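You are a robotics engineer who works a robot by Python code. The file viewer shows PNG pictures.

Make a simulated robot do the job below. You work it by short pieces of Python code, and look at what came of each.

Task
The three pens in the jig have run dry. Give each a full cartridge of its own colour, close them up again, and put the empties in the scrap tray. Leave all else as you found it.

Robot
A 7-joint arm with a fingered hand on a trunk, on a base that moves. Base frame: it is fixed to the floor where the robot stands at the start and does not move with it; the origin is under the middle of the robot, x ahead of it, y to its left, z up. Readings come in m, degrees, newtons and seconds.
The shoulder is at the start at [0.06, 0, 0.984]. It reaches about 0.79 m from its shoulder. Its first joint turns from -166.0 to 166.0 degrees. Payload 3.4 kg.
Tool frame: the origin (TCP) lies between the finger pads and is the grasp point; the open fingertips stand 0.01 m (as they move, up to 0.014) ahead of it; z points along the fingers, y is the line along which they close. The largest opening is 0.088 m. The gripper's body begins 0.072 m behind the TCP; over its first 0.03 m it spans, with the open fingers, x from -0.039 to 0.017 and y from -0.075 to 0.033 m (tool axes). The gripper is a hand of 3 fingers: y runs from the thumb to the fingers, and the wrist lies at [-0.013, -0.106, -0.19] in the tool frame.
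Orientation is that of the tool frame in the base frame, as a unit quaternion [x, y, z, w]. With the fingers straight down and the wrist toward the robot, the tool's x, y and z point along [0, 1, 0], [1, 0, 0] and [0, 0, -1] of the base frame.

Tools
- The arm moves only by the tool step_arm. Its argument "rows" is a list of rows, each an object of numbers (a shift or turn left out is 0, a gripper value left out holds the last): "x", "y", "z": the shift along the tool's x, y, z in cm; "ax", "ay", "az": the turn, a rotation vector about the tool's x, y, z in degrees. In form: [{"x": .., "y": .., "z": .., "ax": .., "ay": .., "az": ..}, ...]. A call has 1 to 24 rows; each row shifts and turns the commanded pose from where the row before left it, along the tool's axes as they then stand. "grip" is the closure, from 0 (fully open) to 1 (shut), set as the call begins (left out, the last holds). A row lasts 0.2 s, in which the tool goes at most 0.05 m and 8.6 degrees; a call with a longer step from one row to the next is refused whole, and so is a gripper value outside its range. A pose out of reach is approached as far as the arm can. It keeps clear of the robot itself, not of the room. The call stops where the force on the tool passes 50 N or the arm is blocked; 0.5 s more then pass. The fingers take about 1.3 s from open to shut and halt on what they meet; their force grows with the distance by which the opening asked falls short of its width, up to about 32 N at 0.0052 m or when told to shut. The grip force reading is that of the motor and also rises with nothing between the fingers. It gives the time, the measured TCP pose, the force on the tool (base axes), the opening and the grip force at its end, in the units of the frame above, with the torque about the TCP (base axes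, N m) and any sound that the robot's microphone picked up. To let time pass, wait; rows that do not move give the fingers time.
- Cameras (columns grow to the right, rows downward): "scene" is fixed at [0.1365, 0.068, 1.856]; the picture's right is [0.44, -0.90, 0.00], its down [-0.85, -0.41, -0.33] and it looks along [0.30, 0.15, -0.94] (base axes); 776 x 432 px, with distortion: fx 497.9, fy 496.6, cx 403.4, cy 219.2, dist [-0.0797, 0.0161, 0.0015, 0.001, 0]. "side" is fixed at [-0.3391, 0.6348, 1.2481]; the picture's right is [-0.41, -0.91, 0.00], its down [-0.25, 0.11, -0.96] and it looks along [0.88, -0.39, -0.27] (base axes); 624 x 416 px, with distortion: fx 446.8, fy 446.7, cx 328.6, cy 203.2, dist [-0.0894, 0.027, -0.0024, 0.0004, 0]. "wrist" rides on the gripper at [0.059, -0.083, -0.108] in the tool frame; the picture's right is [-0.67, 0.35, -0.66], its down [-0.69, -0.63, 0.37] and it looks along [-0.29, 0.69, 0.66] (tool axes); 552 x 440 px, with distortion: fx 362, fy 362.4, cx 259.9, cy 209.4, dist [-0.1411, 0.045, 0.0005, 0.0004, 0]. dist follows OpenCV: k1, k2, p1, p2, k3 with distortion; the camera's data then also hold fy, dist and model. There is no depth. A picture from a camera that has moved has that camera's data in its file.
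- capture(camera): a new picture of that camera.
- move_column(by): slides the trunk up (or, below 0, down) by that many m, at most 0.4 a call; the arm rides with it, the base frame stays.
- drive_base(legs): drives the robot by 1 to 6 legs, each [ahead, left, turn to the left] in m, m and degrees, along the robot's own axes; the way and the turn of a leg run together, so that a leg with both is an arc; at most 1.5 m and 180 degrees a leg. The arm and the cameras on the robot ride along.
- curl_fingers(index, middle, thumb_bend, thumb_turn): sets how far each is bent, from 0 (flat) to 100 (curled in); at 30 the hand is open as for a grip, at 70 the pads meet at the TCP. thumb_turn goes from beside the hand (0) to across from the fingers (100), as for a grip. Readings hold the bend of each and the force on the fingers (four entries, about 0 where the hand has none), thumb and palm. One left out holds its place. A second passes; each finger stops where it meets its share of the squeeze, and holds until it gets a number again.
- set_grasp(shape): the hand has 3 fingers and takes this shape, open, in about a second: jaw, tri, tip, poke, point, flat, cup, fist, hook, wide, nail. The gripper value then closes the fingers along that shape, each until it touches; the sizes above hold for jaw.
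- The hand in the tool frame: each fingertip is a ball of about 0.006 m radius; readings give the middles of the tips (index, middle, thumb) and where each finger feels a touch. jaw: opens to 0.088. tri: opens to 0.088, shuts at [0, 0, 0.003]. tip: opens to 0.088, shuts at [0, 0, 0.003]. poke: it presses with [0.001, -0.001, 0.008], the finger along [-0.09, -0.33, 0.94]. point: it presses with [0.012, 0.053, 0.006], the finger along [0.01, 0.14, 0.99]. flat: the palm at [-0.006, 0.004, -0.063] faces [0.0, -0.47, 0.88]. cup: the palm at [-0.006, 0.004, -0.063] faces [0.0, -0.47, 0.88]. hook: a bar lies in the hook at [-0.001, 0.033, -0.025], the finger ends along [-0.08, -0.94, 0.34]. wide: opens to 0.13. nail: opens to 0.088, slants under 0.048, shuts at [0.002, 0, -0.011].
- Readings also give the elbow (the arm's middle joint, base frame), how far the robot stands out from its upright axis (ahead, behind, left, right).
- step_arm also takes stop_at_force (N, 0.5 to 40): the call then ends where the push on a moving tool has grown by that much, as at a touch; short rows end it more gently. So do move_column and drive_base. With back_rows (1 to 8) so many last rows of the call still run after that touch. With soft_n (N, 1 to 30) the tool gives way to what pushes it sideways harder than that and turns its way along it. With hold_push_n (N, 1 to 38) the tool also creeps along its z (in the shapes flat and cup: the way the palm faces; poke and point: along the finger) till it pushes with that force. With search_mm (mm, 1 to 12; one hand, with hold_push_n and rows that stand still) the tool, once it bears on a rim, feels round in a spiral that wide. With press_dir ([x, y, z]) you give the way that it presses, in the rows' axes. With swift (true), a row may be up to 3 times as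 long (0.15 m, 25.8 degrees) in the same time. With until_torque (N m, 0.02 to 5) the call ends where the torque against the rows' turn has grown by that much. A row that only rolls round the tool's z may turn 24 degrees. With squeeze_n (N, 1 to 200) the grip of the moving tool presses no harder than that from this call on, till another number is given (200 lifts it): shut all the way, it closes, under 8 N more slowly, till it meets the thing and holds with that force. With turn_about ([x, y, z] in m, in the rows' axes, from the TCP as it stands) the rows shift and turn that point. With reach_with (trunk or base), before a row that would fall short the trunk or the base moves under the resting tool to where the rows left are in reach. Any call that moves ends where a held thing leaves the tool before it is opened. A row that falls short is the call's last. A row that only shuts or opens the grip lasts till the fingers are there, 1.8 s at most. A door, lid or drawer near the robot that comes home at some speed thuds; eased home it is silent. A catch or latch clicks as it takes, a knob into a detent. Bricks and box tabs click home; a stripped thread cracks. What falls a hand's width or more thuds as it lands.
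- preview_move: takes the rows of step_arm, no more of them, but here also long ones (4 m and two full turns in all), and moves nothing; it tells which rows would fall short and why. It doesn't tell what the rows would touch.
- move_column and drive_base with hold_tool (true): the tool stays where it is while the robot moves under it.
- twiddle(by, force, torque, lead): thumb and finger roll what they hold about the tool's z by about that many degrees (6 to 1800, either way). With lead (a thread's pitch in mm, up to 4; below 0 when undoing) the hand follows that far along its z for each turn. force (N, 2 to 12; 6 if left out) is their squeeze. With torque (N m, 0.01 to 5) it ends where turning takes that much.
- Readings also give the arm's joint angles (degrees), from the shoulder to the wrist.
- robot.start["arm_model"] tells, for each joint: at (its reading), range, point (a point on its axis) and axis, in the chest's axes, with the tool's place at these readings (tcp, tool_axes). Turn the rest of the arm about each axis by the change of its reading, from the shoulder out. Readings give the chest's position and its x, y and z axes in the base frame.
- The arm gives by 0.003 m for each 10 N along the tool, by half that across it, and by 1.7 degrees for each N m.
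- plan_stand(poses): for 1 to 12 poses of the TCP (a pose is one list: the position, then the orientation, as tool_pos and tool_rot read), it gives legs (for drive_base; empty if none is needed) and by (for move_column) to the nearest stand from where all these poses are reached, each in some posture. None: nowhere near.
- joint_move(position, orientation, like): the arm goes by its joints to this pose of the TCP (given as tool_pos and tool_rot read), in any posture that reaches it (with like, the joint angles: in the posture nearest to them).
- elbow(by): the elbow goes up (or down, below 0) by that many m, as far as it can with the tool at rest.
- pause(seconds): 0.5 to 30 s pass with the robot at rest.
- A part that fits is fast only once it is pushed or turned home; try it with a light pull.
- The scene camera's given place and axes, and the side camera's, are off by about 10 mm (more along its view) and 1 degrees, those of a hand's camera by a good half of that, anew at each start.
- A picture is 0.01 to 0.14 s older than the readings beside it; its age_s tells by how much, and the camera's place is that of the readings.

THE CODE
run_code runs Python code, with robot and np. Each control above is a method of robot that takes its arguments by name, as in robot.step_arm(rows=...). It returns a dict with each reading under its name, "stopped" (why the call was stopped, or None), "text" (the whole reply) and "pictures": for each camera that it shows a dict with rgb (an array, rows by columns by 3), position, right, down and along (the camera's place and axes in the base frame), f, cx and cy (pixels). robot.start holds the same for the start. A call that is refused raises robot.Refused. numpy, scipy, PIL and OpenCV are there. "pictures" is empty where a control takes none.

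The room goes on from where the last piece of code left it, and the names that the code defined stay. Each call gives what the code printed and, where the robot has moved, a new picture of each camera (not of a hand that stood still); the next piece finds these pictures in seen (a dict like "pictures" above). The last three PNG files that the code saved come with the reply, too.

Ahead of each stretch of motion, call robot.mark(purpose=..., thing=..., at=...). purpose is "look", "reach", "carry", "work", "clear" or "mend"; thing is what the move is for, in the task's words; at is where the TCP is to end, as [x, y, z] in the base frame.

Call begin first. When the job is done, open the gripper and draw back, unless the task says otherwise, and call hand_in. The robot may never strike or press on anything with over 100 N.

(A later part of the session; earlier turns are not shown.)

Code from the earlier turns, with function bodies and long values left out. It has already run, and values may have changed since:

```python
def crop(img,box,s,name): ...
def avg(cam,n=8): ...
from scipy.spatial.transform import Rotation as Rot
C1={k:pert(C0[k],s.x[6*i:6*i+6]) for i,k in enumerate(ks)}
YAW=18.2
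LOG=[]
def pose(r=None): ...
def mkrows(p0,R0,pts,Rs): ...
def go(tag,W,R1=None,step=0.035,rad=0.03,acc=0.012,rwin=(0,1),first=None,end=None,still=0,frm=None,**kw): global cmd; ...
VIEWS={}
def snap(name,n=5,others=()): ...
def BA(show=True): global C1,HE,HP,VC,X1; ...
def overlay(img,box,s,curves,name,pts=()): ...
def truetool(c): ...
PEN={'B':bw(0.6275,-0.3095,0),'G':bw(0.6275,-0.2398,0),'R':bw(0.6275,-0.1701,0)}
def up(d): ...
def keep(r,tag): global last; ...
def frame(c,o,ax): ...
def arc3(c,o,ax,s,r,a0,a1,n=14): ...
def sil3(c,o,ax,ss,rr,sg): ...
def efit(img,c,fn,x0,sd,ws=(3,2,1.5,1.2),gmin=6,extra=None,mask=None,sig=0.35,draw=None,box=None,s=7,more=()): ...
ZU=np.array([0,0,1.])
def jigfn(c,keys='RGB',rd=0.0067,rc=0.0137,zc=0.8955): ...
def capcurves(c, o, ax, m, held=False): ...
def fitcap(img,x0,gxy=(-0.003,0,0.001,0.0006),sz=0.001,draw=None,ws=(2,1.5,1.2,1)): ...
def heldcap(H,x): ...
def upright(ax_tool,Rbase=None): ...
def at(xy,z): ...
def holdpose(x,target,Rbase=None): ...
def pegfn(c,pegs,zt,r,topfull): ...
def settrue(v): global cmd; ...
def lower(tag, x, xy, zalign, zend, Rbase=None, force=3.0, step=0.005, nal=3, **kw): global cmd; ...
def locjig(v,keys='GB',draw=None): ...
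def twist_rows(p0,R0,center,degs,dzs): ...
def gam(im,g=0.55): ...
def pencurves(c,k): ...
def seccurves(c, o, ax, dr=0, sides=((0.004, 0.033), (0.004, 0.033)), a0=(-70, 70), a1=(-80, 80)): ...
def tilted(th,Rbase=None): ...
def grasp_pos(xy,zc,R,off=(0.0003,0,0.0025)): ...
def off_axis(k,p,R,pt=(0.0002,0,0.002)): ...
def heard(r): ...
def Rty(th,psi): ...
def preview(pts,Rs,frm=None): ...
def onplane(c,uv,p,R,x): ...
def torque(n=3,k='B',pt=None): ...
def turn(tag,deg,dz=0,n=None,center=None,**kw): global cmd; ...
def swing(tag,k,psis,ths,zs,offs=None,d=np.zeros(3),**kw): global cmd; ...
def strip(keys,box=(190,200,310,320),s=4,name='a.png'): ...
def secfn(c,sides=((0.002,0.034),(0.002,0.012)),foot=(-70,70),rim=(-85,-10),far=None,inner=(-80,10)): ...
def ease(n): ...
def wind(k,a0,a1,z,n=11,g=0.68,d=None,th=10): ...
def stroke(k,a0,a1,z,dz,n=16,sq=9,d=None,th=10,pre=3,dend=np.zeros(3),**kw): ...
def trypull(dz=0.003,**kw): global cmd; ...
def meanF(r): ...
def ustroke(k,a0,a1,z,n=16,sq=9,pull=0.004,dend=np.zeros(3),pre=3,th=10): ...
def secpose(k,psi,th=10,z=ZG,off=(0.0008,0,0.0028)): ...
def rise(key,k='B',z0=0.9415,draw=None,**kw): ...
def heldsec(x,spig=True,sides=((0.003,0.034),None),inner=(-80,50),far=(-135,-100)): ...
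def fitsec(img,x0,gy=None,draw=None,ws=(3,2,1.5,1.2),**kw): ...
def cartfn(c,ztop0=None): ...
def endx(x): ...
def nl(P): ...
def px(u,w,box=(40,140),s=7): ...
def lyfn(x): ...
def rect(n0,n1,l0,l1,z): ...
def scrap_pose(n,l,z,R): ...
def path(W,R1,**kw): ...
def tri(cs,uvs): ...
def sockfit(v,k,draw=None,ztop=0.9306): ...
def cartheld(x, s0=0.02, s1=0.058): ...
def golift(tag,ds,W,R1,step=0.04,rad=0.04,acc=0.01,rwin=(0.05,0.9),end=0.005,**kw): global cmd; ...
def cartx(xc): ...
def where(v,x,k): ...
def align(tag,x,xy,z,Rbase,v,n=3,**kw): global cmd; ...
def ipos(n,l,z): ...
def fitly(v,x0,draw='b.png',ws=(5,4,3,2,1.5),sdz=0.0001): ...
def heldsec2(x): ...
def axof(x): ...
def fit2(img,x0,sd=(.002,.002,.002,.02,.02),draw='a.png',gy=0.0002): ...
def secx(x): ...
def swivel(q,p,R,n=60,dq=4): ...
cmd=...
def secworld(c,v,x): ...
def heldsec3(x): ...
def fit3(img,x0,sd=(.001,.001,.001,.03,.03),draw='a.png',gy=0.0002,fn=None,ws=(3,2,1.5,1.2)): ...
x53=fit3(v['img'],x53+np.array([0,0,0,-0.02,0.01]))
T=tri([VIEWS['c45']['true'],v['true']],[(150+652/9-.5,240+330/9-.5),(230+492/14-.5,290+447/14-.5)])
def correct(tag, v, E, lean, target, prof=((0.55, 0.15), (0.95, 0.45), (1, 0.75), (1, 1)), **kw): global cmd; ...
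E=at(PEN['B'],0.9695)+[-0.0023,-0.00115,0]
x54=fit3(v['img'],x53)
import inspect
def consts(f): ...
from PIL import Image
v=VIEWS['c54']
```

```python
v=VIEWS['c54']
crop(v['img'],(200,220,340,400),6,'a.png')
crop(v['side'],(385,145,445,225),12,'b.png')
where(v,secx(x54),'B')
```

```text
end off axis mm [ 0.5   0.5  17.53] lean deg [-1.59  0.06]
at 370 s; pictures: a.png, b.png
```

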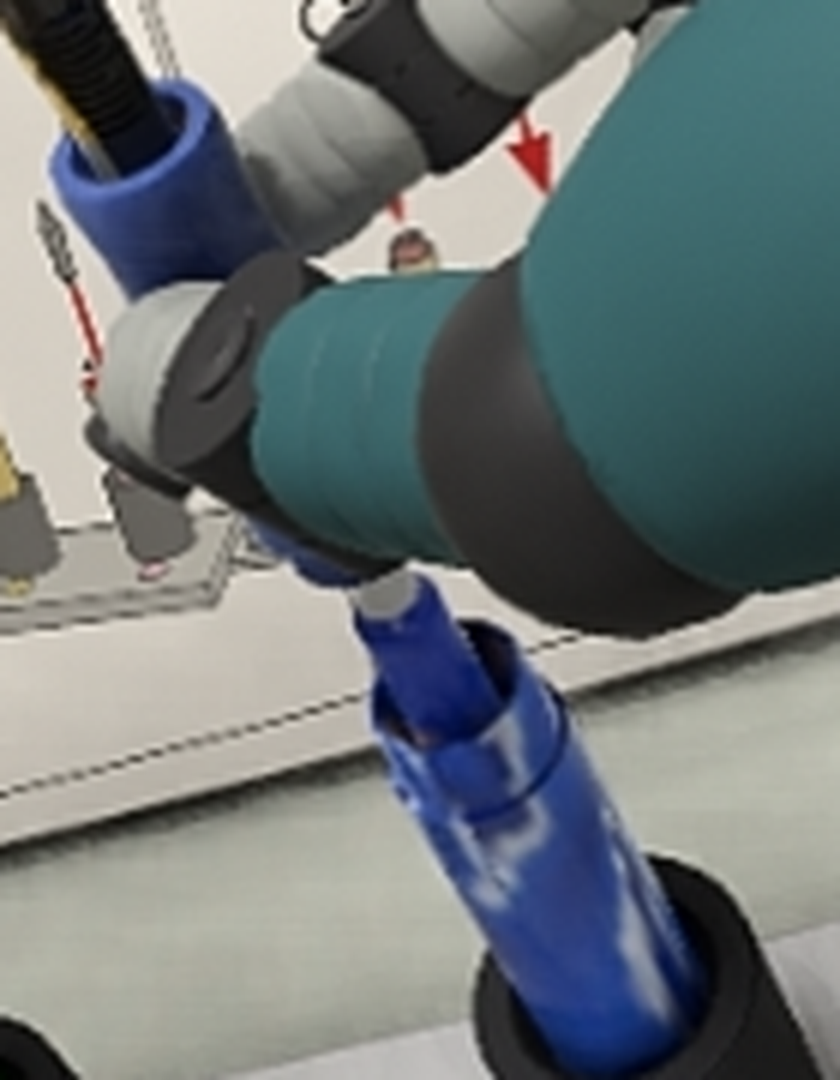

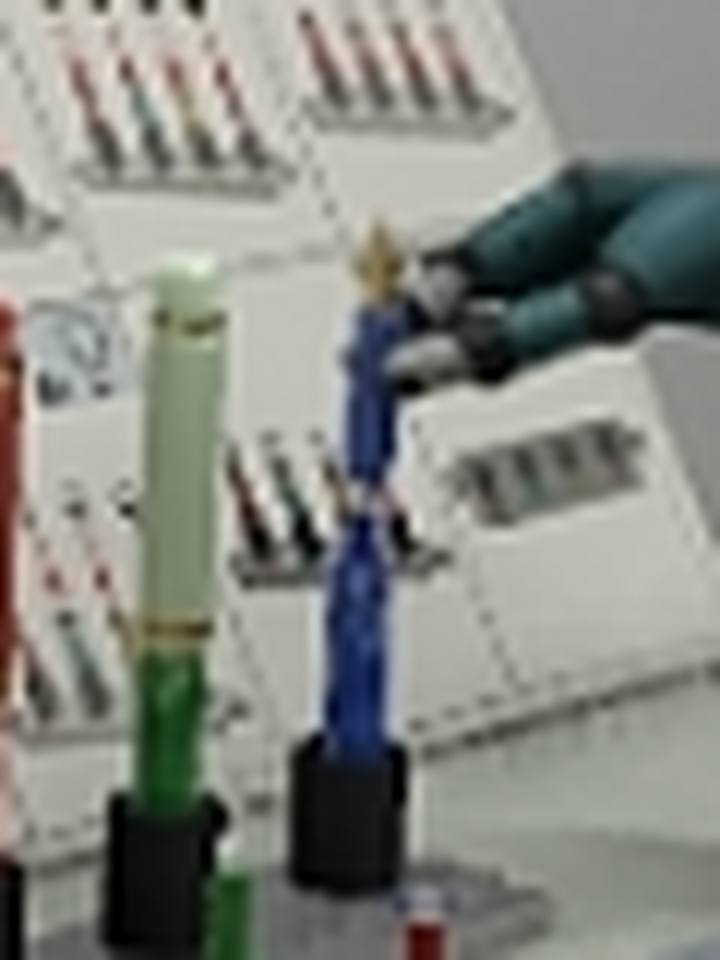

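```python
v=VIEWS['c54']
E=at(PEN['B'],0.959)+np.array([0.0001,0.0001,0])
T=at(PEN['B'],0.9465)+np.array([-0.0002,0,0])
robot.mark(purpose='carry',thing='blue pen section',at=[0.6902,-0.1048,0.9765])
r=correct('lower',v,E,(-1.4,0.0),T,prof=((0.3,0.15),(0.6,0.35),(0.9,0.58),(1,0.8),(1,1)),stop_at_force=2.2)
v=snap('d1',others=('side',));locjig(v)
xd1=fit3(v['img'],x54,draw=None);where(v,secx(xd1),'B')
crop(v['img'],(200,200,340,380),6,'a.png')
crop(v['side'],(385,145,445,225),12,'b.png')
```

```text
lower | t 372.0 pos [0.6924, -0.1037, 0.9764] F [-0.1, 0.2, 0.1] M [-0.01, 0.01, -0.01] gap 0.0073 gf 2.9 stop None []
   [3.0, 0.0, 0.1, 0.0, 2.7, 0.1] [[0.0007, 0.0044, 0.0042], None, [0.0011, -0.0059, 0.0035]]
loc [ 0.36  0.59 -0.29 -0.    0.03] (52, 96, 0.08) true [ 0.6909 -0.1049  0.9773] true-cmd [ 0.26 -0.05  0.7 ] [-0.14 -0.03 -0.13]
rim [12.39  1.5   3.99] [72.11  1.05] +- [0.3  0.21] grip [1.56 1.3  7.48] s 11.4 (56, 59, 0.39)
end off axis mm [ 0.38 -1.33  5.23] lean deg [0.04 3.35]
at 372 s; pictures: scene, wrist, side, a.png, b.png
```

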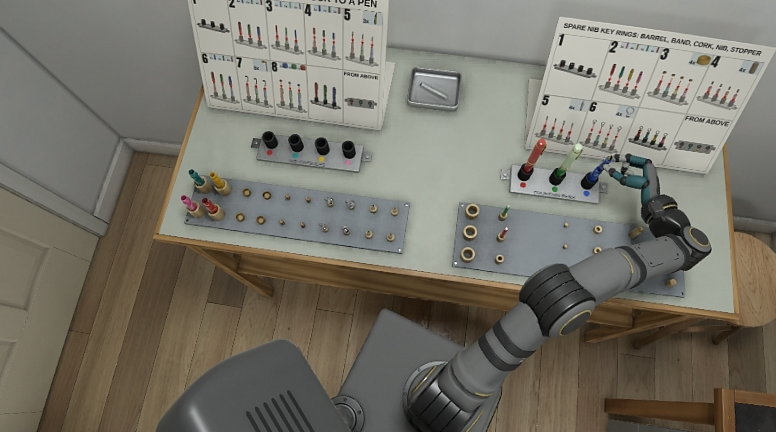

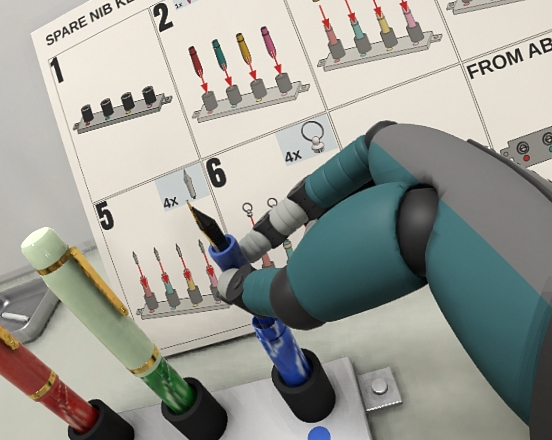

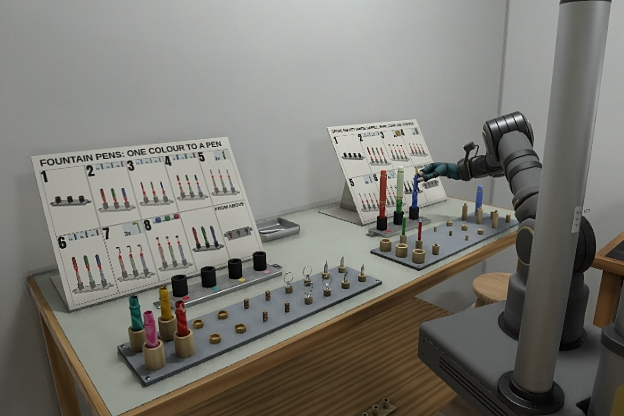

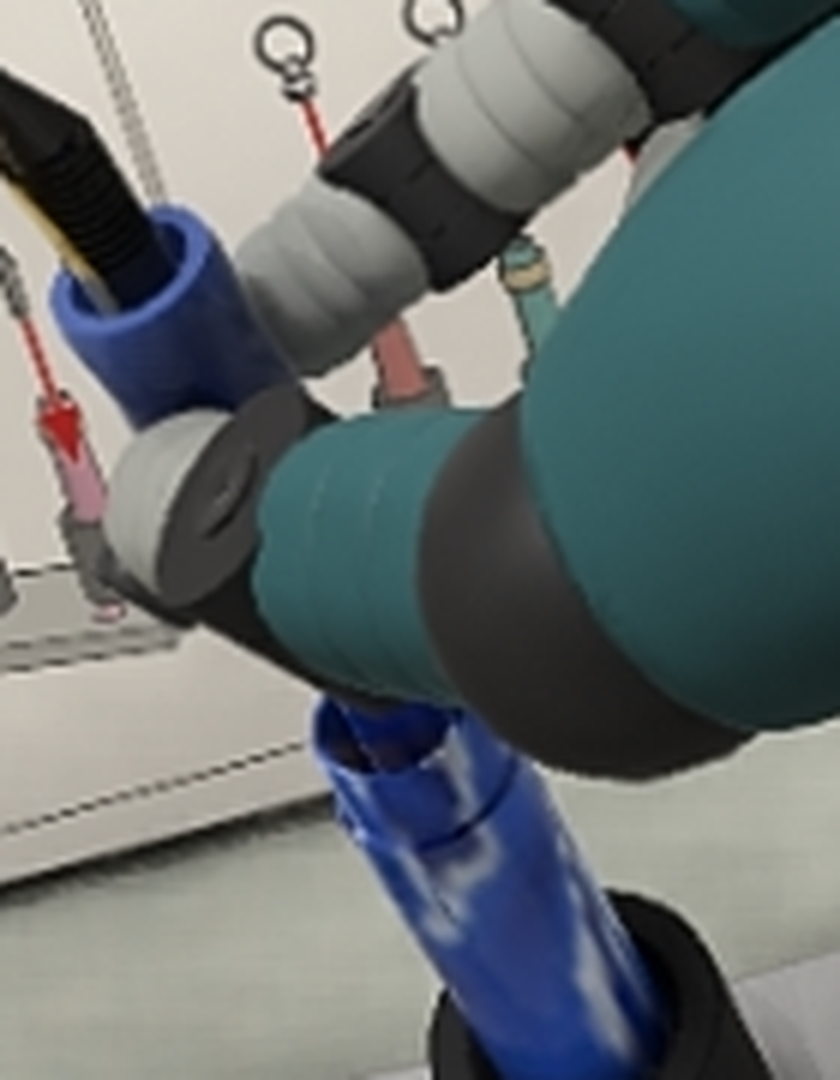

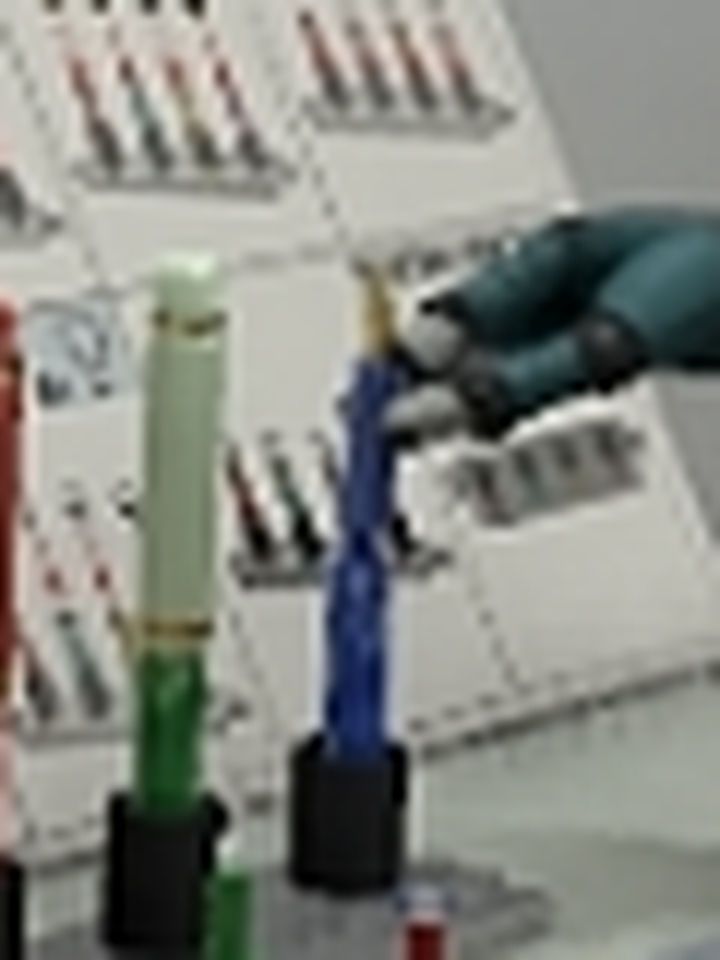

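```python
p0,R0=cmd
pts=[p0+np.array([0,0,-d]) for d in (0.0018,0.0036,0.0052,0.0066,0.0076)]
r=keep(robot.step_arm(rows=mkrows(p0,R0,pts,[R0]*5),stop_at_force=2.2),'lower');print(r['finger forces'],r['touch'],r['fingertips'])
cmd=[pts[-1],R0]
if r['stopped']: cmd=list(pose(r))
v=snap('d2',others=('side',));locjig(v)
xd2=fit3(v['img'],xd1,draw=None,fn=heldsec2);where(v,secx(xd2),'B')
p,R=truetool(v['true']);print('rim',((p+R@xd2[:3]-at(PEN['B'],0.9765))*1000).round(2))
crop(v['img'],(200,200,340,380),6,'a.png')
crop(v['side'],(385,145,445,225),12,'b.png')
```

```text
lower | t 373.4 pos [0.692, -0.1044, 0.9688] F [0.4, -0.8, -1.0] M [0.01, 0.03, -0.01] gap 0.0051 gf 2.8 stop None []
[3.1, 0.0, 0.0, 0.0, 2.8, 0.0] [[0.001, 0.0064, 0.0049], None, [0.0009, -0.0049, 0.0048]] [[0.0007, 0.0107, 0.0042], [-0.0069, -0.0027, -0.0451], [0.0001, -0.0091, 0.0035]]
loc [ 0.15  1.8  -0.75 -0.02  0.03] (59, 96, 0.1) true [ 0.6909 -0.1047  0.9695] true-cmd [0.25 0.19 0.48] [-0.08 -0.01 -0.15]
rim [12.64  2.23  3.46] [75.    5.88] +- [0.56 0.55] grip [1.04 0.99 6.57] s 12.1 (40, 40, 0.34)
end off axis mm [-2.7  -3.16 -1.84] lean deg [5.26 5.56]
rim [1.06 0.82 3.59]
at 373 s; pictures: scene, wrist, side, a.png, b.png
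```

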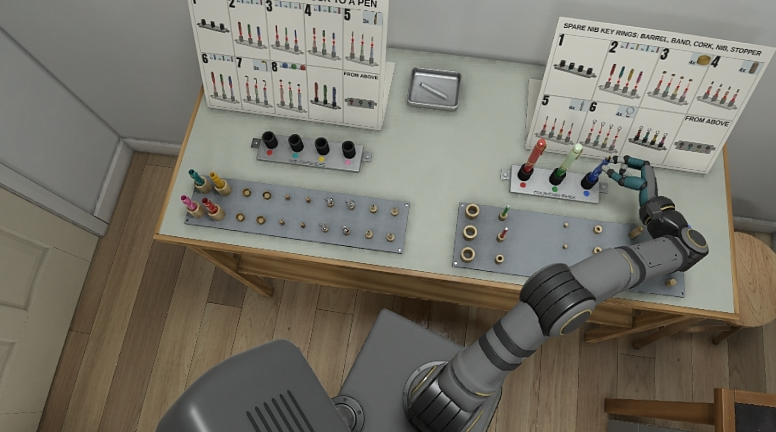

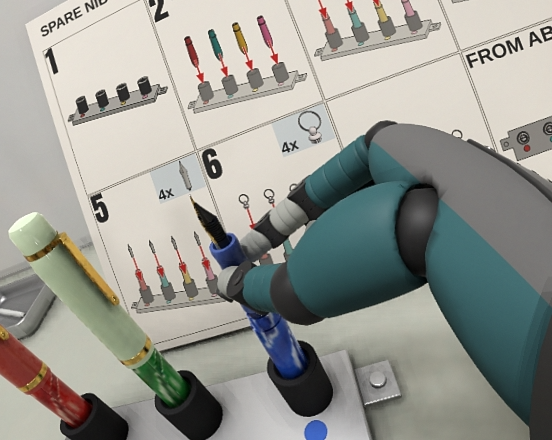

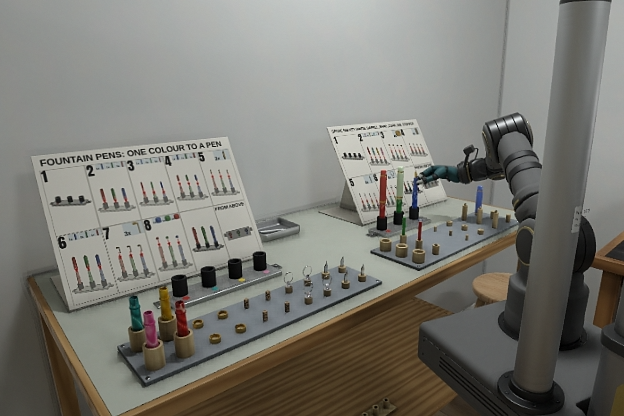

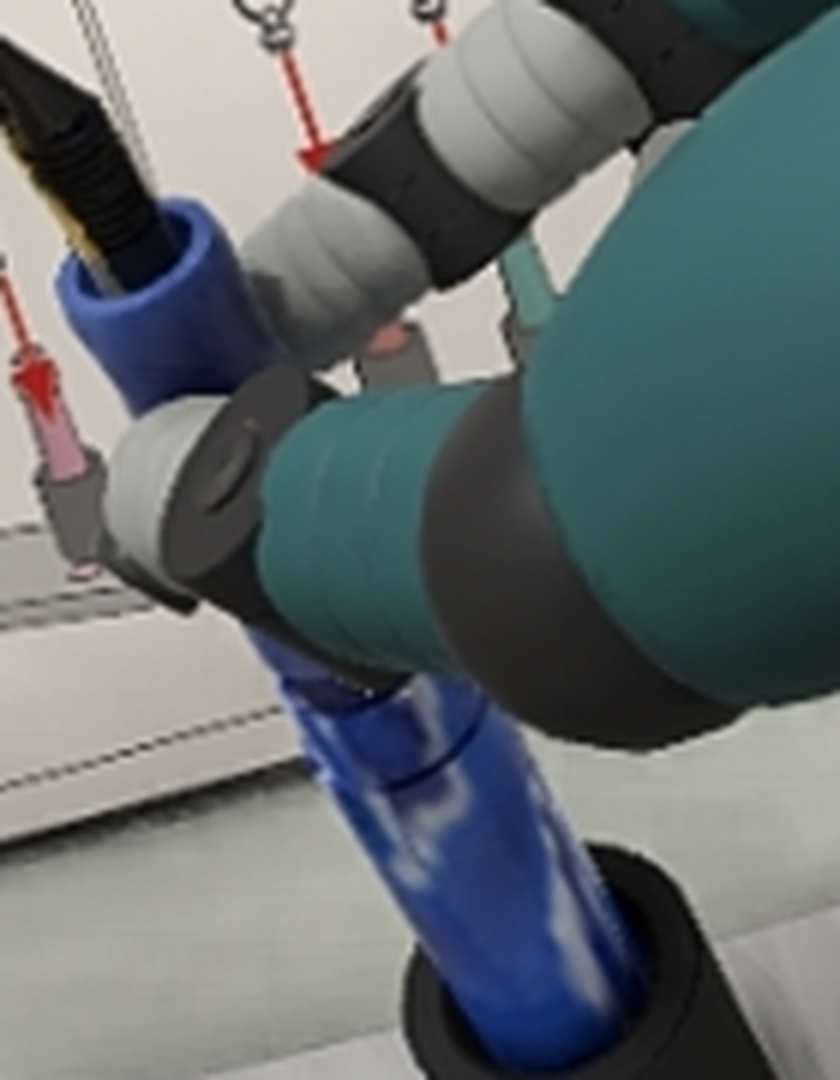

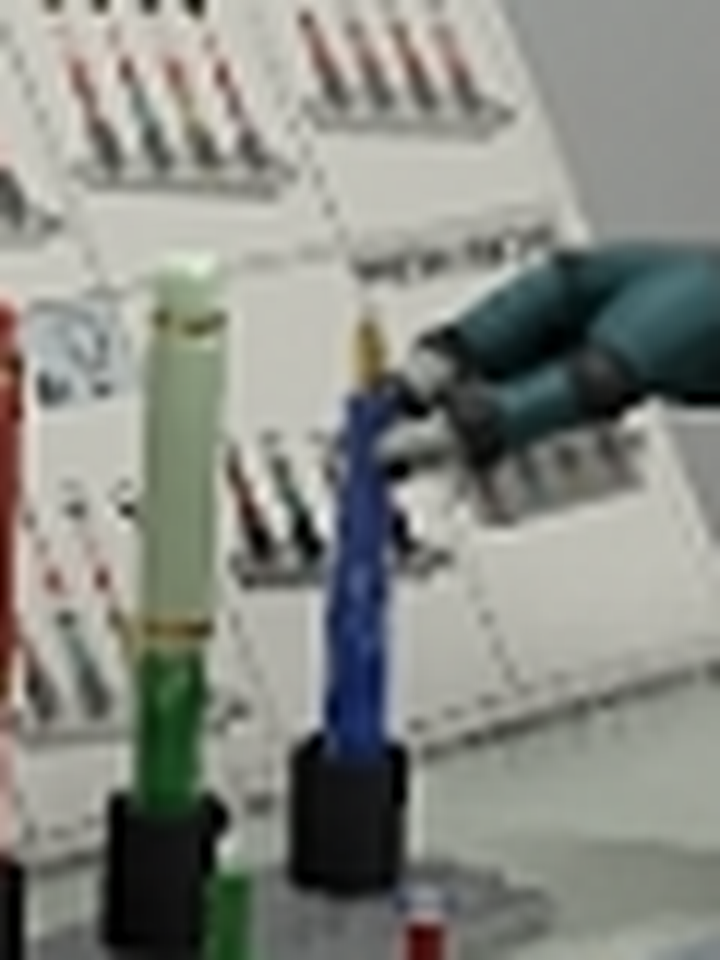

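```python
robot.mark(purpose='work',thing='blue pen section',at=[0.688,-0.1016,0.9675])
r=turn('start',-45,dz=-0.0015,n=8,center=at(PEN['B'],0.968))
print(r['touch'])
v=snap('d3',others=('side',));locjig(v)
xd3=fit3(v['img'],xd2,draw=None,fn=heldsec2)
p,R=truetool(v['true']);print('rim',((p+R@xd3[:3]-at(PEN['B'],0.9765))*1000).round(2))
crop(v['img'],(200,200,340,380),6,'a.png')
crop(v['side'],(385,145,445,225),12,'b.png')
```

```text
start | t 375.5 pos [0.6861, -0.1008, 0.9674] F [-2.0, -0.9, 0.6] M [0.01, 0.0, 0.01] gap 0.0071 gf 3.4 stop None []
   tips [[0.0005, 0.0093, 0.0027], [-0.0069, -0.0027, -0.0451], [0.0005, -0.0068, 0.0022]] ff [3.3, 0.1, 0.0, 0.0, 4.2, 0.0]
[[0.0023, 0.0055, 0.0051], None, [0.0012, -0.004, 0.0047]]
loc [ 0.74  1.31  0.11  0.04 -0.03] (48, 96, 0.06) true [ 0.6859 -0.1026  0.9684] true-cmd [-0.5  -1.19  0.88] [-0.09 -0.02 -0.01]
rim [13.78  2.23  5.03] [74.7   7.52] +- [0.58 0.56] grip [1.57 0.56 8.37] s 12.8 (38, 40, 0.34)
rim [ 1.97 -0.14  2.99]
at 376 s; pictures: scene, wrist, side, a.png, b.png
```

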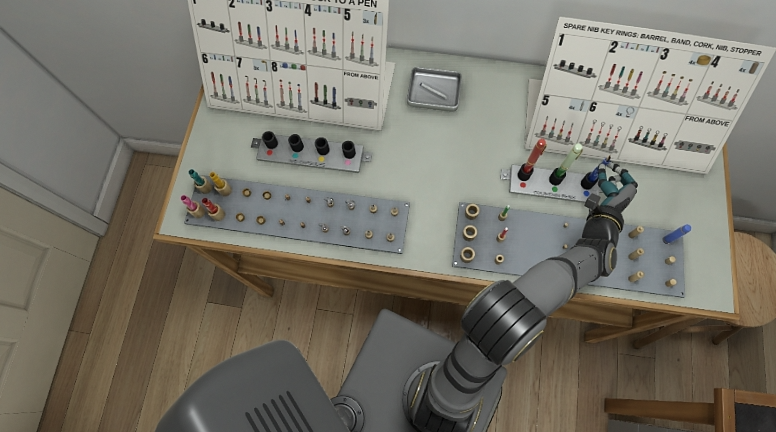

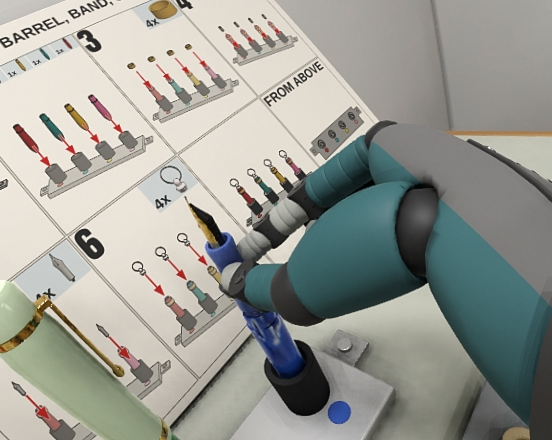

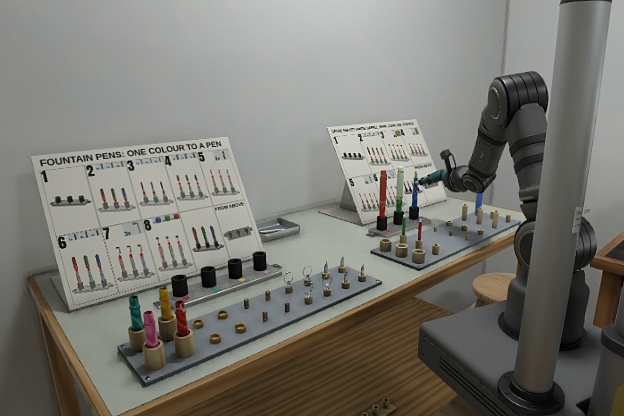

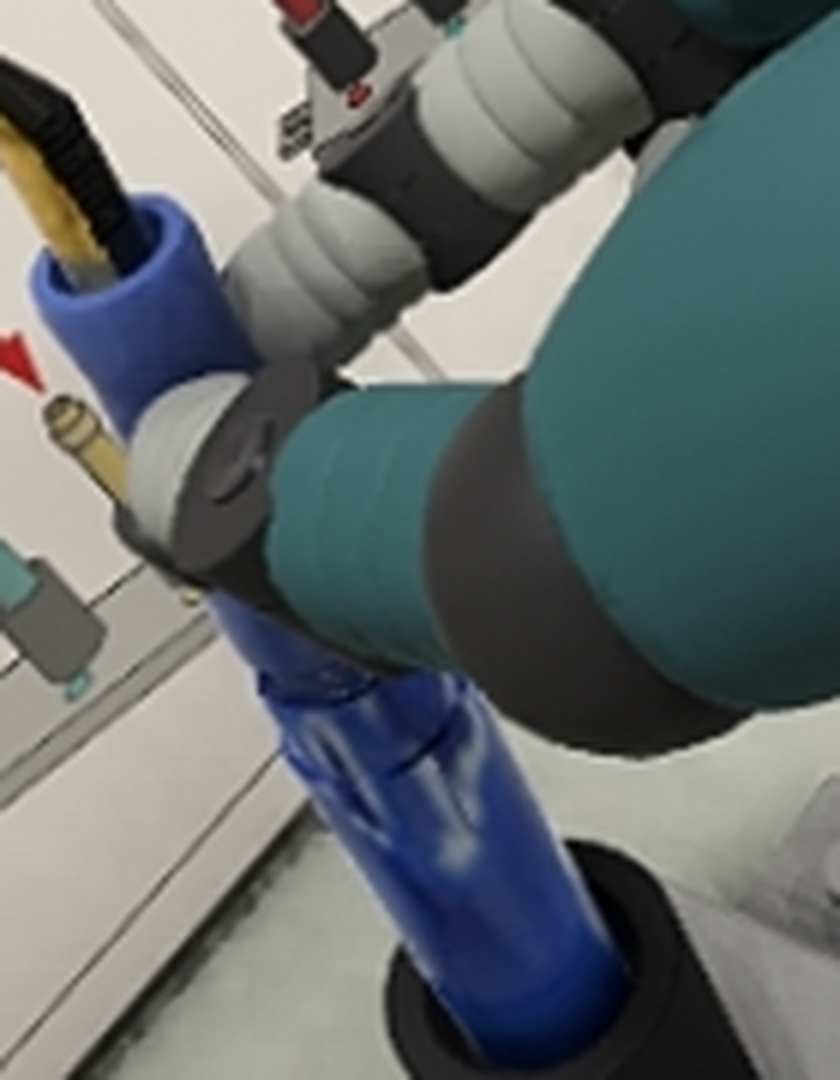

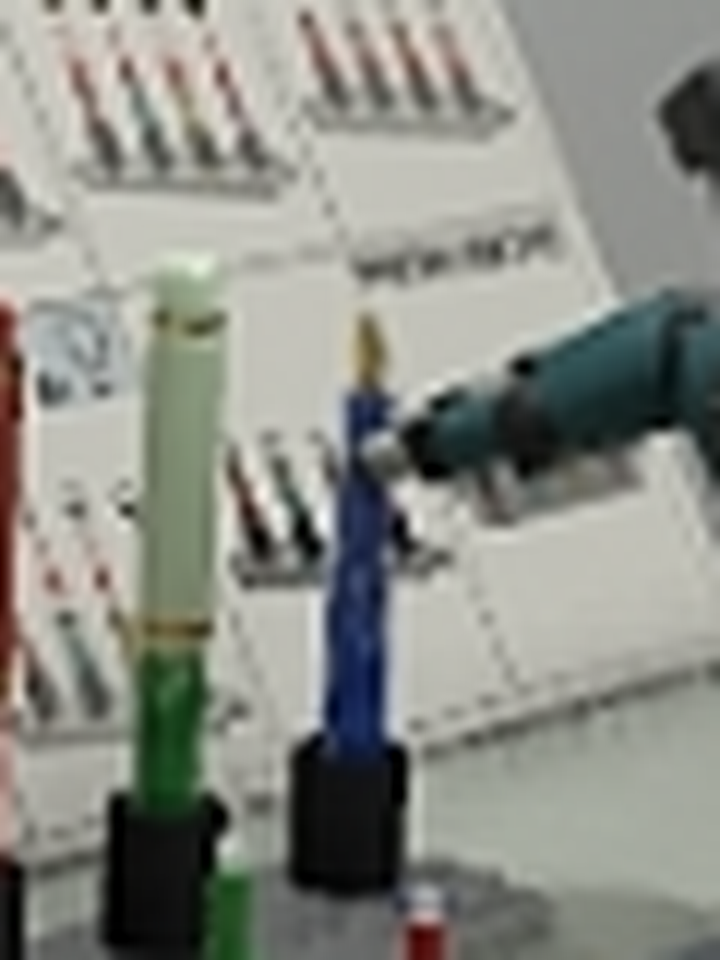

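```python
print(len(LOG), type(LOG[0]))
for i,e in enumerate(LOG):
    tag,r=e if isinstance(e,(tuple,list)) else (None,e)
    extra=[l for l in r['text'].split('\n') if ('roll' in l or 'stroke' in l or l.startswith('heard'))]
    print(i,tag,r['clock'],r.get('shape'),r['stopped'],extra)
```

```text
148 <class 'tuple'>
0 drive 1.3 jaw None []
1 drive_seen 1.3 jaw None []
2 in1 3.9 jaw None []
3 in2 5.9 jaw None []
4 down 7.1 jaw None []
5 grip 8.7 jaw None []
6 pull 10.1 jaw None ['heard: pop']
7 lift 12.0 jaw None []
8 toPeg 14.4 jaw None []
9 onPeg 17.2 jaw None []
10 open 18.6 jaw None []
11 toSec 21.4 jaw None []
12 down 22.6 jaw None []
13 grip 24.2 jaw None []
14 pull 25.5 jaw None []
15 unload 26.8 jaw None []
16 rise 28.0 jaw None []
17 tip 28.9 tip None []
18 curl 30.3 fingers None []
19 pause 30.8 fingers None []
20 tip 31.7 tip None []
21 down 33.1 tip None []
22 grip 34.7 tip None []
23 pull 36.0 tip None []
24 twist 38.0 tip None []
25 open 40.0 tip None []
26 regrip 41.1 tip None []
27 grip 42.7 tip None []
28 pull 44.5 tip None ['heard: pop']
29 reseat 46.9 tip None []
30 open 49.5 tip None []
31 rise 50.5 tip None []
32 grip 52.1 tip None []
33 press 54.0 tip None []
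34 toBarrel 58.3 tip None []
35 jaw 59.2 jaw None []
36 grip 62.8 jaw None []
37 press 64.0 jaw None ['heard: snap']
38 unload 65.1 jaw None []
39 tip 66.1 tip None []
40 toSec 68.4 tip None []
41 centre 69.0 tip None []
42 twiddle 103.2 tip None ['fingers rolled: -150.0', 'strokes: 3']
43 tilt 105.4 tip None []
44 grip 107.1 tip None []
45 twist 109.7 tip None []
46 open 112.6 tip None []
47 repose 113.9 tip None []
48 jaw 114.8 jaw None []
49 in 116.5 jaw None []
50 grip 118.1 jaw None []
51 twist 119.8 jaw None []
52 pause 120.3 jaw None []
53 pause 120.8 jaw None []
54 pause 121.3 jaw None []
55 pause 121.8 jaw None []
56 pull1 124.1 jaw stopped in row 8: the held thing left the tool; the commanded pose is now the measured one []
57 open 126.5 jaw None []
58 repose 128.3 jaw None []
59 adjust 129.2 jaw None []
60 grip 132.4 jaw None []
61 pause 132.9 jaw None []
62 pause 133.4 jaw None []
63 open 135.6 jaw None []
64 rise 137.0 jaw None []
65 tip 137.9 tip None []
66 down 139.7 tip None []
67 grip 141.6 tip None []
68 pull1 143.7 tip None []
69 pull+ 144.7 tip stopped in row 3: the held thing left the tool; the commanded pose is now the measured one ['heard: pop']
70 aside 153.4 tip None []
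71 jaw 154.6 jaw None []
72 toBarrel 156.3 jaw None []
73 grip 158.3 jaw None []
74 press 159.6 jaw None ['heard: snap']
75 unload 160.9 jaw None []
76 toSec 163.7 jaw None []
77 grip 165.6 jaw None []
78 twist 167.3 jaw None []
79 twist 169.7 jaw None []
80 open 173.1 jaw None []
81 upright 175.0 jaw None []
82 tip 175.9 tip None []
83 wind 182.8 tip None []
84 grip 184.5 tip None []
85 stroke1 188.2 tip None []
86 try 189.0 tip None []
87 wind 192.0 tip None []
88 stroke 197.3 tip None []
89 wind 200.2 tip None []
90 stroke 205.6 tip None []
91 try 206.5 tip None []
92 wind 209.4 tip None []
93 stroke 214.9 tip None []
94 wind 217.8 tip None []
95 stroke 223.2 tip None []
96 wind 226.1 tip None []
97 stroke 231.7 tip None []
98 wind 234.6 tip None []
99 stroke 240.0 tip None []
100 wind 242.9 tip None []
101 stroke 248.8 tip None []
102 wind 251.7 tip None []
103 stroke 257.3 tip None []
104 wind 260.2 tip None []
105 stroke 265.7 tip None []
106 wind 268.6 tip None []
107 stroke 274.1 tip None []
108 wind 277.0 tip None []
109 stroke 282.8 tip None []
110 lift 284.5 tip None []
111 toPin 286.6 tip stopped in row 9: the held thing left the tool; the commanded pose is now the measured one []
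112 jaw 294.6 jaw None []
113 toEmpty 296.9 jaw None []
114 grip 299.0 jaw None []
115 lift 300.7 jaw None []
116 pause 303.2 jaw None []
117 toScrap 308.2 jaw None []
118 lay 309.5 jaw None []
119 open 311.3 jaw None []
120 back 313.0 jaw None []
121 lay2 314.6 jaw None []
122 curl 315.8 fingers None []
123 tip 317.4 tip None []
124 toFull 322.4 tip None []
125 down 323.4 tip None []
126 grip 326.3 tip None []
127 toPen 330.2 tip None []
128 align 331.2 tip None []
129 insert 334.0 tip None []
130 seat 334.9 tip None []
131 open 337.3 tip None []
132 toChannel 342.2 tip None []
133 slide 346.2 tip None []
134 slide 350.2 tip None []
135 turn 354.8 tip None []
136 down 356.3 tip None []
137 feel 357.4 tip None []
138 grip 359.4 tip None []
139 lift 360.7 tip None []
140 elbow 361.9 tip None []
141 elbow 362.9 tip None []
142 jmove 365.4 tip None []
143 toPen 369.1 tip None []
144 align 370.5 tip None []
145 lower 372.0 tip None []
146 lower 373.4 tip None []
147 start 375.5 tip None []
at 376 s; pictures: none, as the robot has not moved
```

```python
D0=np.array([0.0004,0.0006,-0.0007])
def psith(R):
    a=R.T@ZU; th=np.degrees(np.arctan2(a[0],-a[2]))
    y=R[:,1]; return np.degrees(np.arctan2(y[1],y[0]))-YAW, th
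ps0,th0=psith(cmd[1]);print(ps0,th0)
n=18;u=np.r_[0,0,ease(n)]
zs=np.full(len(u),0.9715)
P0=secpose('B',ps0,th0,0.9715)
o0=cmd[0]-P0[0]-D0;print(o0*1000, np.degrees(Rot.from_matrix(cmd[1]@P0[1].T).as_rotvec()))
psis=ps0+(15-ps0)*u;ths=th0+(10-th0)*u
P=[secpose('B',a,b,c) for a,b,c in zip(psis,ths,zs)]
pts=[x[0]+D0+o0*(1-f) for x,f in zip(P,u)];Rs=[x[1] for x in P]
print(max(np.degrees(Rot.from_matrix(Rs[i+1]@Rs[i].T).magnitude()) for i in range(len(Rs)-1)))
print(preview(pts,Rs))
```

```text
-70.28479174568312 68.91373022781734
[-4.456  -2.1604 -3.5432] [-1.0894 -0.8486  0.    ]
6.061067467194173
every row is in reach
fingertips at the last pose, as now bent (base frame): [[0.701, -0.091, 0.971], [0.7, -0.111, 1.017], [0.689, -0.1, 0.972]]
None
at 376 s; pictures: scene, wrist, side
```

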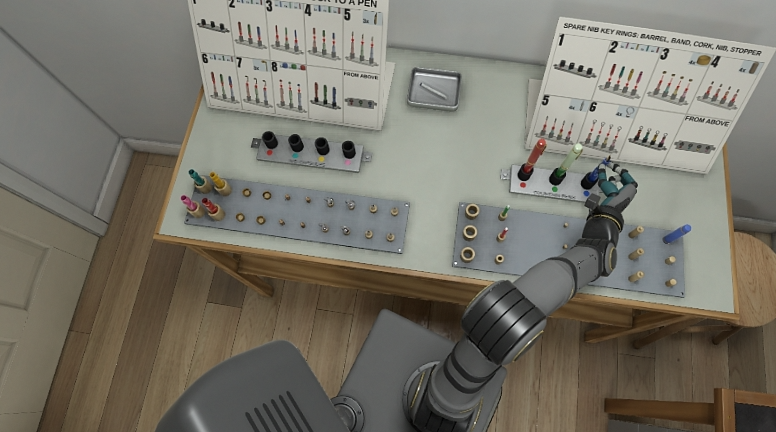

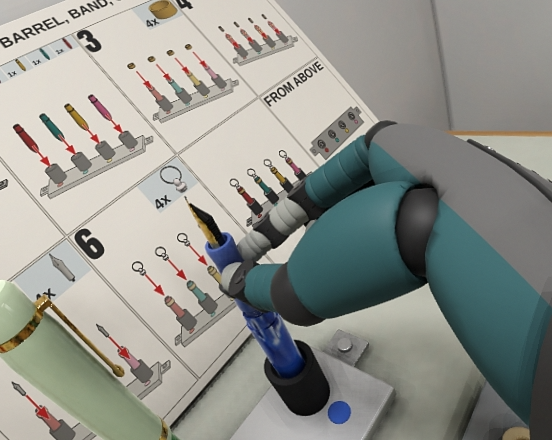

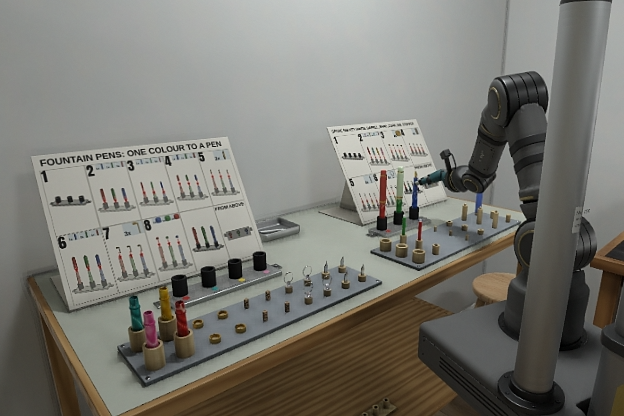

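```python
n=15;u=np.r_[0,0,ease(n)]
zs=np.full(len(u),0.9703)
P0=secpose('B',ps0,th0,0.9703);o0=cmd[0]-P0[0]-D0
psis=ps0+(15-ps0)*u;ths=th0+(10-th0)*u
robot.mark(purpose='reach',thing='blue pen section',at=list(secpose('B',15,10,0.9703)[0]))
P=[secpose('B',a,b,c) for a,b,c in zip(psis,ths,zs)]
Qe=Rot.from_matrix(cmd[1]@P0[1].T).as_rotvec()
pts=[x[0]+D0+o0*(1-f) for x,f in zip(P,u)];Rs=[Rot.from_rotvec(Qe*(1-f)).as_matrix()@x[1] for x,f in zip(P,u)]
r=keep(robot.step_arm(rows=mkrows(cmd[0],cmd[1],pts,Rs),grip=0.66),'upright');cmd=[pts[-1],Rs[-1]];print(r['joint angles'],r['finger forces'])
v=snap('d4');locjig(v)
x=rise('d4','B',0.9455,draw='a.png')
```

```text
upright | t 380.5 pos [0.6944, -0.0977, 0.9725] F [0.5, -0.1, -0.6] M [0.02, -0.01, -0.03] gap 0.0306 gf 0.1 stop None []
[9.2, 48.4, -28.6, 46.9, 58.4, 80.0, -63.3] [0.1, 0.1, 0.1, 0.1, 0.0, 0.0]
loc [-0.15  1.19 -1.26  0.01 -0.01] (96, 96, 0.08) true [ 0.6936 -0.0983  0.9728] true-cmd [-0.23  0.17  0.62] [-0.04 -0.14  0.03]
d4 [-0.49 -0.35  4.69] 0.02 [0.2  0.07 0.28] (53, 54, 0.27)
at 380 s; pictures: scene, wrist, side, a.png
```

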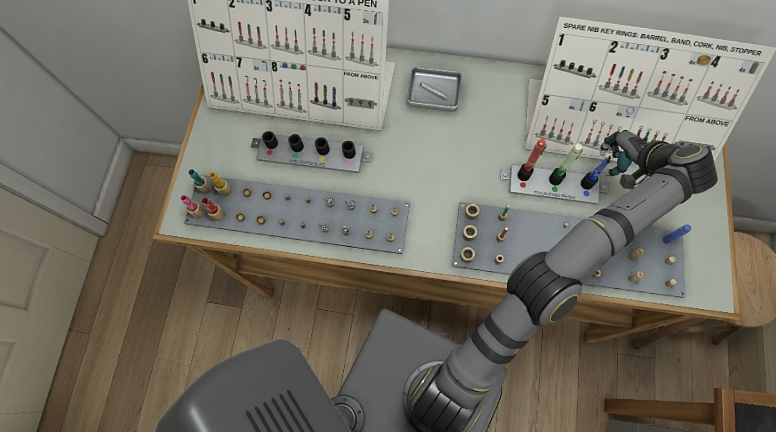

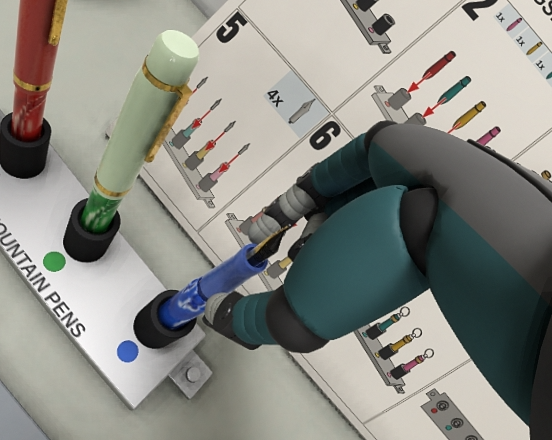

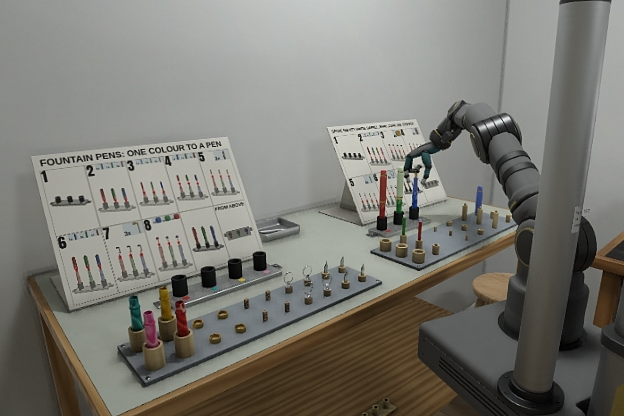

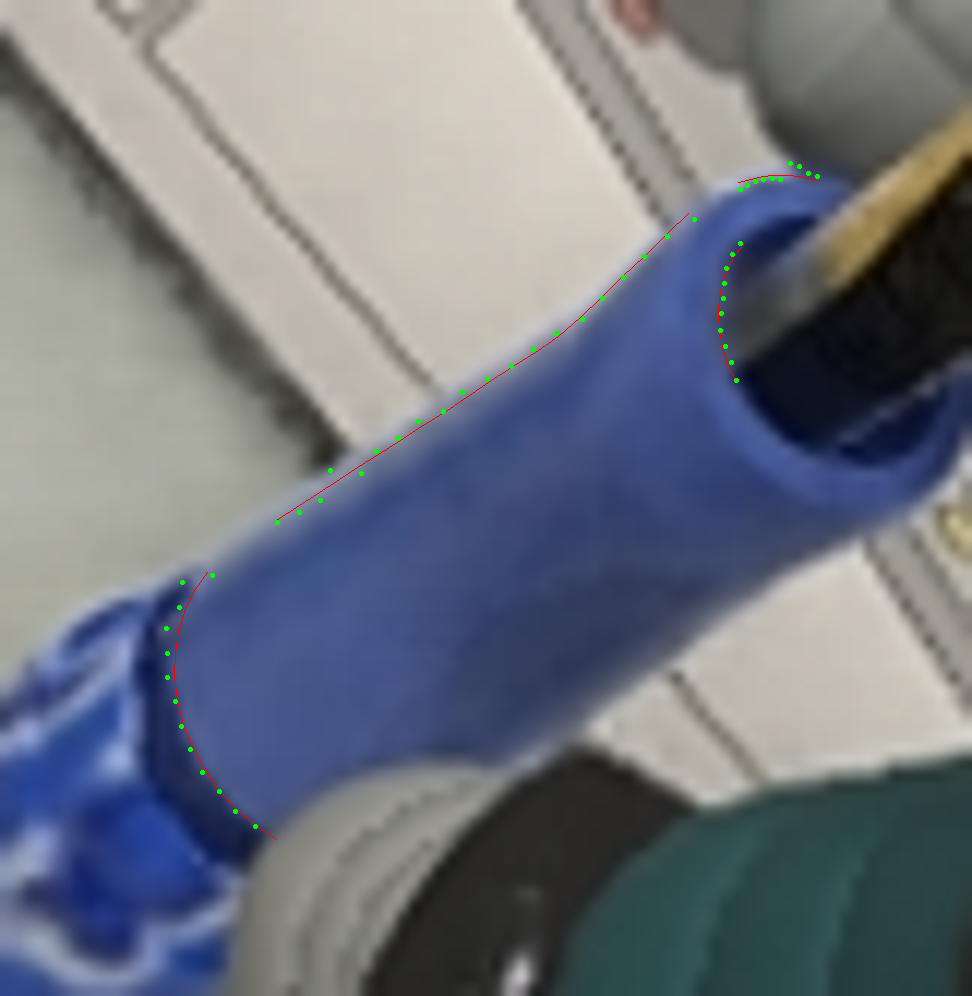

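```python
D0=np.array([0.0003,0.0002,-0.0007])
robot.mark(purpose='work',thing='blue pen section',at=list(secpose('B',-115,10,0.969)[0]))
r=stroke('B',15,-115,0.9703,-0.0014,n=16,sq=8)
v=snap('d5');locjig(v)
crop(v['img'],(180,200,320,360),6,'a.png')
```

```text
stroke | t 386.0 pos [0.6918, -0.0973, 0.9717] F [-0.8, -4.0, -0.1] M [-0.01, 0.0, 0.01] gap 0.0057 gf 7.7 stop None []
   err [-0.   0.4  0.9] [-0.4 -0.3  0.1] q [-31.3, 64.3, -81.6, 52.3, 30.6, 81.0, 79.0] tips [[0.0028, 0.0069, 0.0034], [0.0027, -0.0123, 0.0019]] ff [10.0, 0.0, 0.1, 0.0, 5.7, 0.0]
loc [0.48 0.38 0.52 0.07 0.05] (53, 96, 0.1) true [ 0.6919 -0.0989  0.9723] true-cmd [ 0.13 -1.22  1.52] [-0.38 -0.13 -0.05]
at 386 s; pictures: scene, wrist, side, a.png
```

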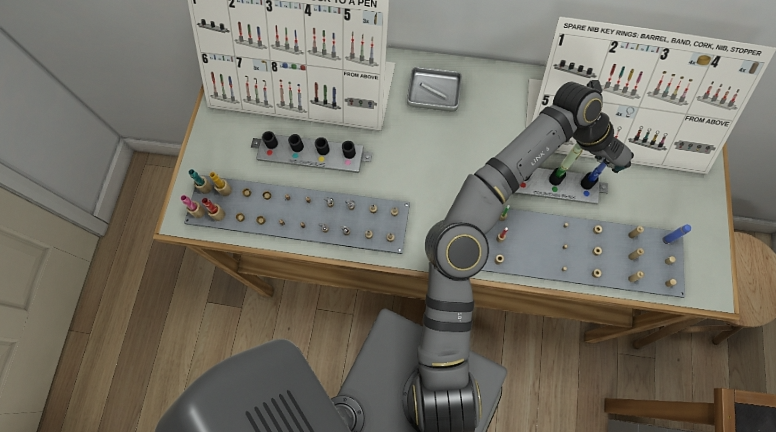

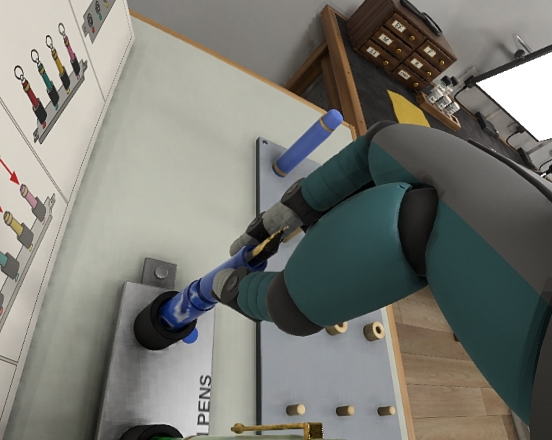

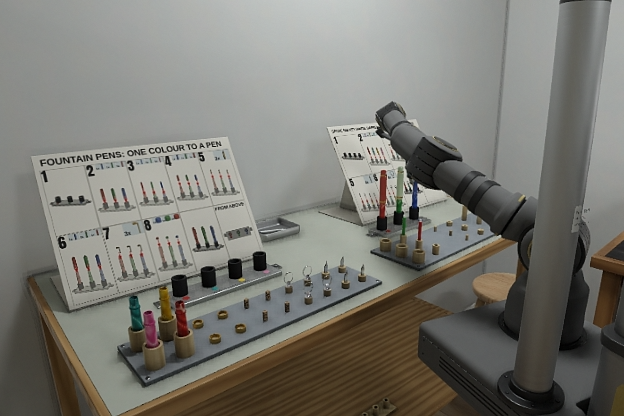

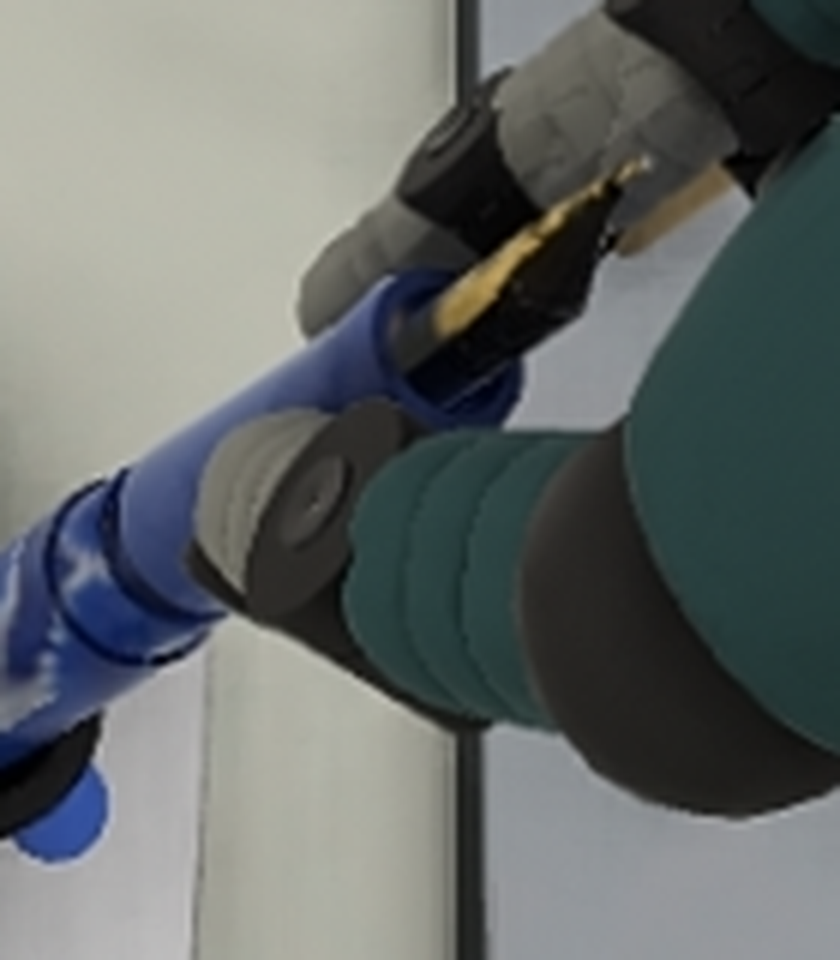

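```python
robot.mark(purpose='work',thing='blue pen section',at=list(secpose('B',15,10,0.970)[0]))
r=wind('B',-115,15,0.9700)
v=snap('d6');locjig(v)
x=rise('d6','B',0.9452,draw=None)
strip(['d4','d6'],box=(150,210,310,350),s=5)
```

```text
wind | t 389.7 pos [0.6946, -0.0978, 0.9716] F [-0.3, 0.0, 0.9] M [0.0, 0.01, -0.03] gap 0.0304 gf 0.0 stop None []
   err [ 0.8  1.1 -0.3] [-0.4  0.1  0.4] q [9.5, 48.6, -27.9, 46.5, 57.6, 80.0, -63.4] tips [[0.0, 0.0199, 0.0029], [0.0011, -0.0211, 0.0019]] ff [0.0, 0.1, 0.1, 0.0, 0.0, 0.1]
loc [ 1.9   0.95  0.41  0.03 -0.01] (96, 96, 0.07) true [ 0.6938 -0.0986  0.9719] true-cmd [0.03 0.31 0.03] [-0.33  0.02  0.41]
d6 [-0.53 -0.4   4.48] 0.02 [0.18 0.06 0.26] (54, 54, 0.23)
at 390 s; pictures: scene, wrist, side, a.png
```

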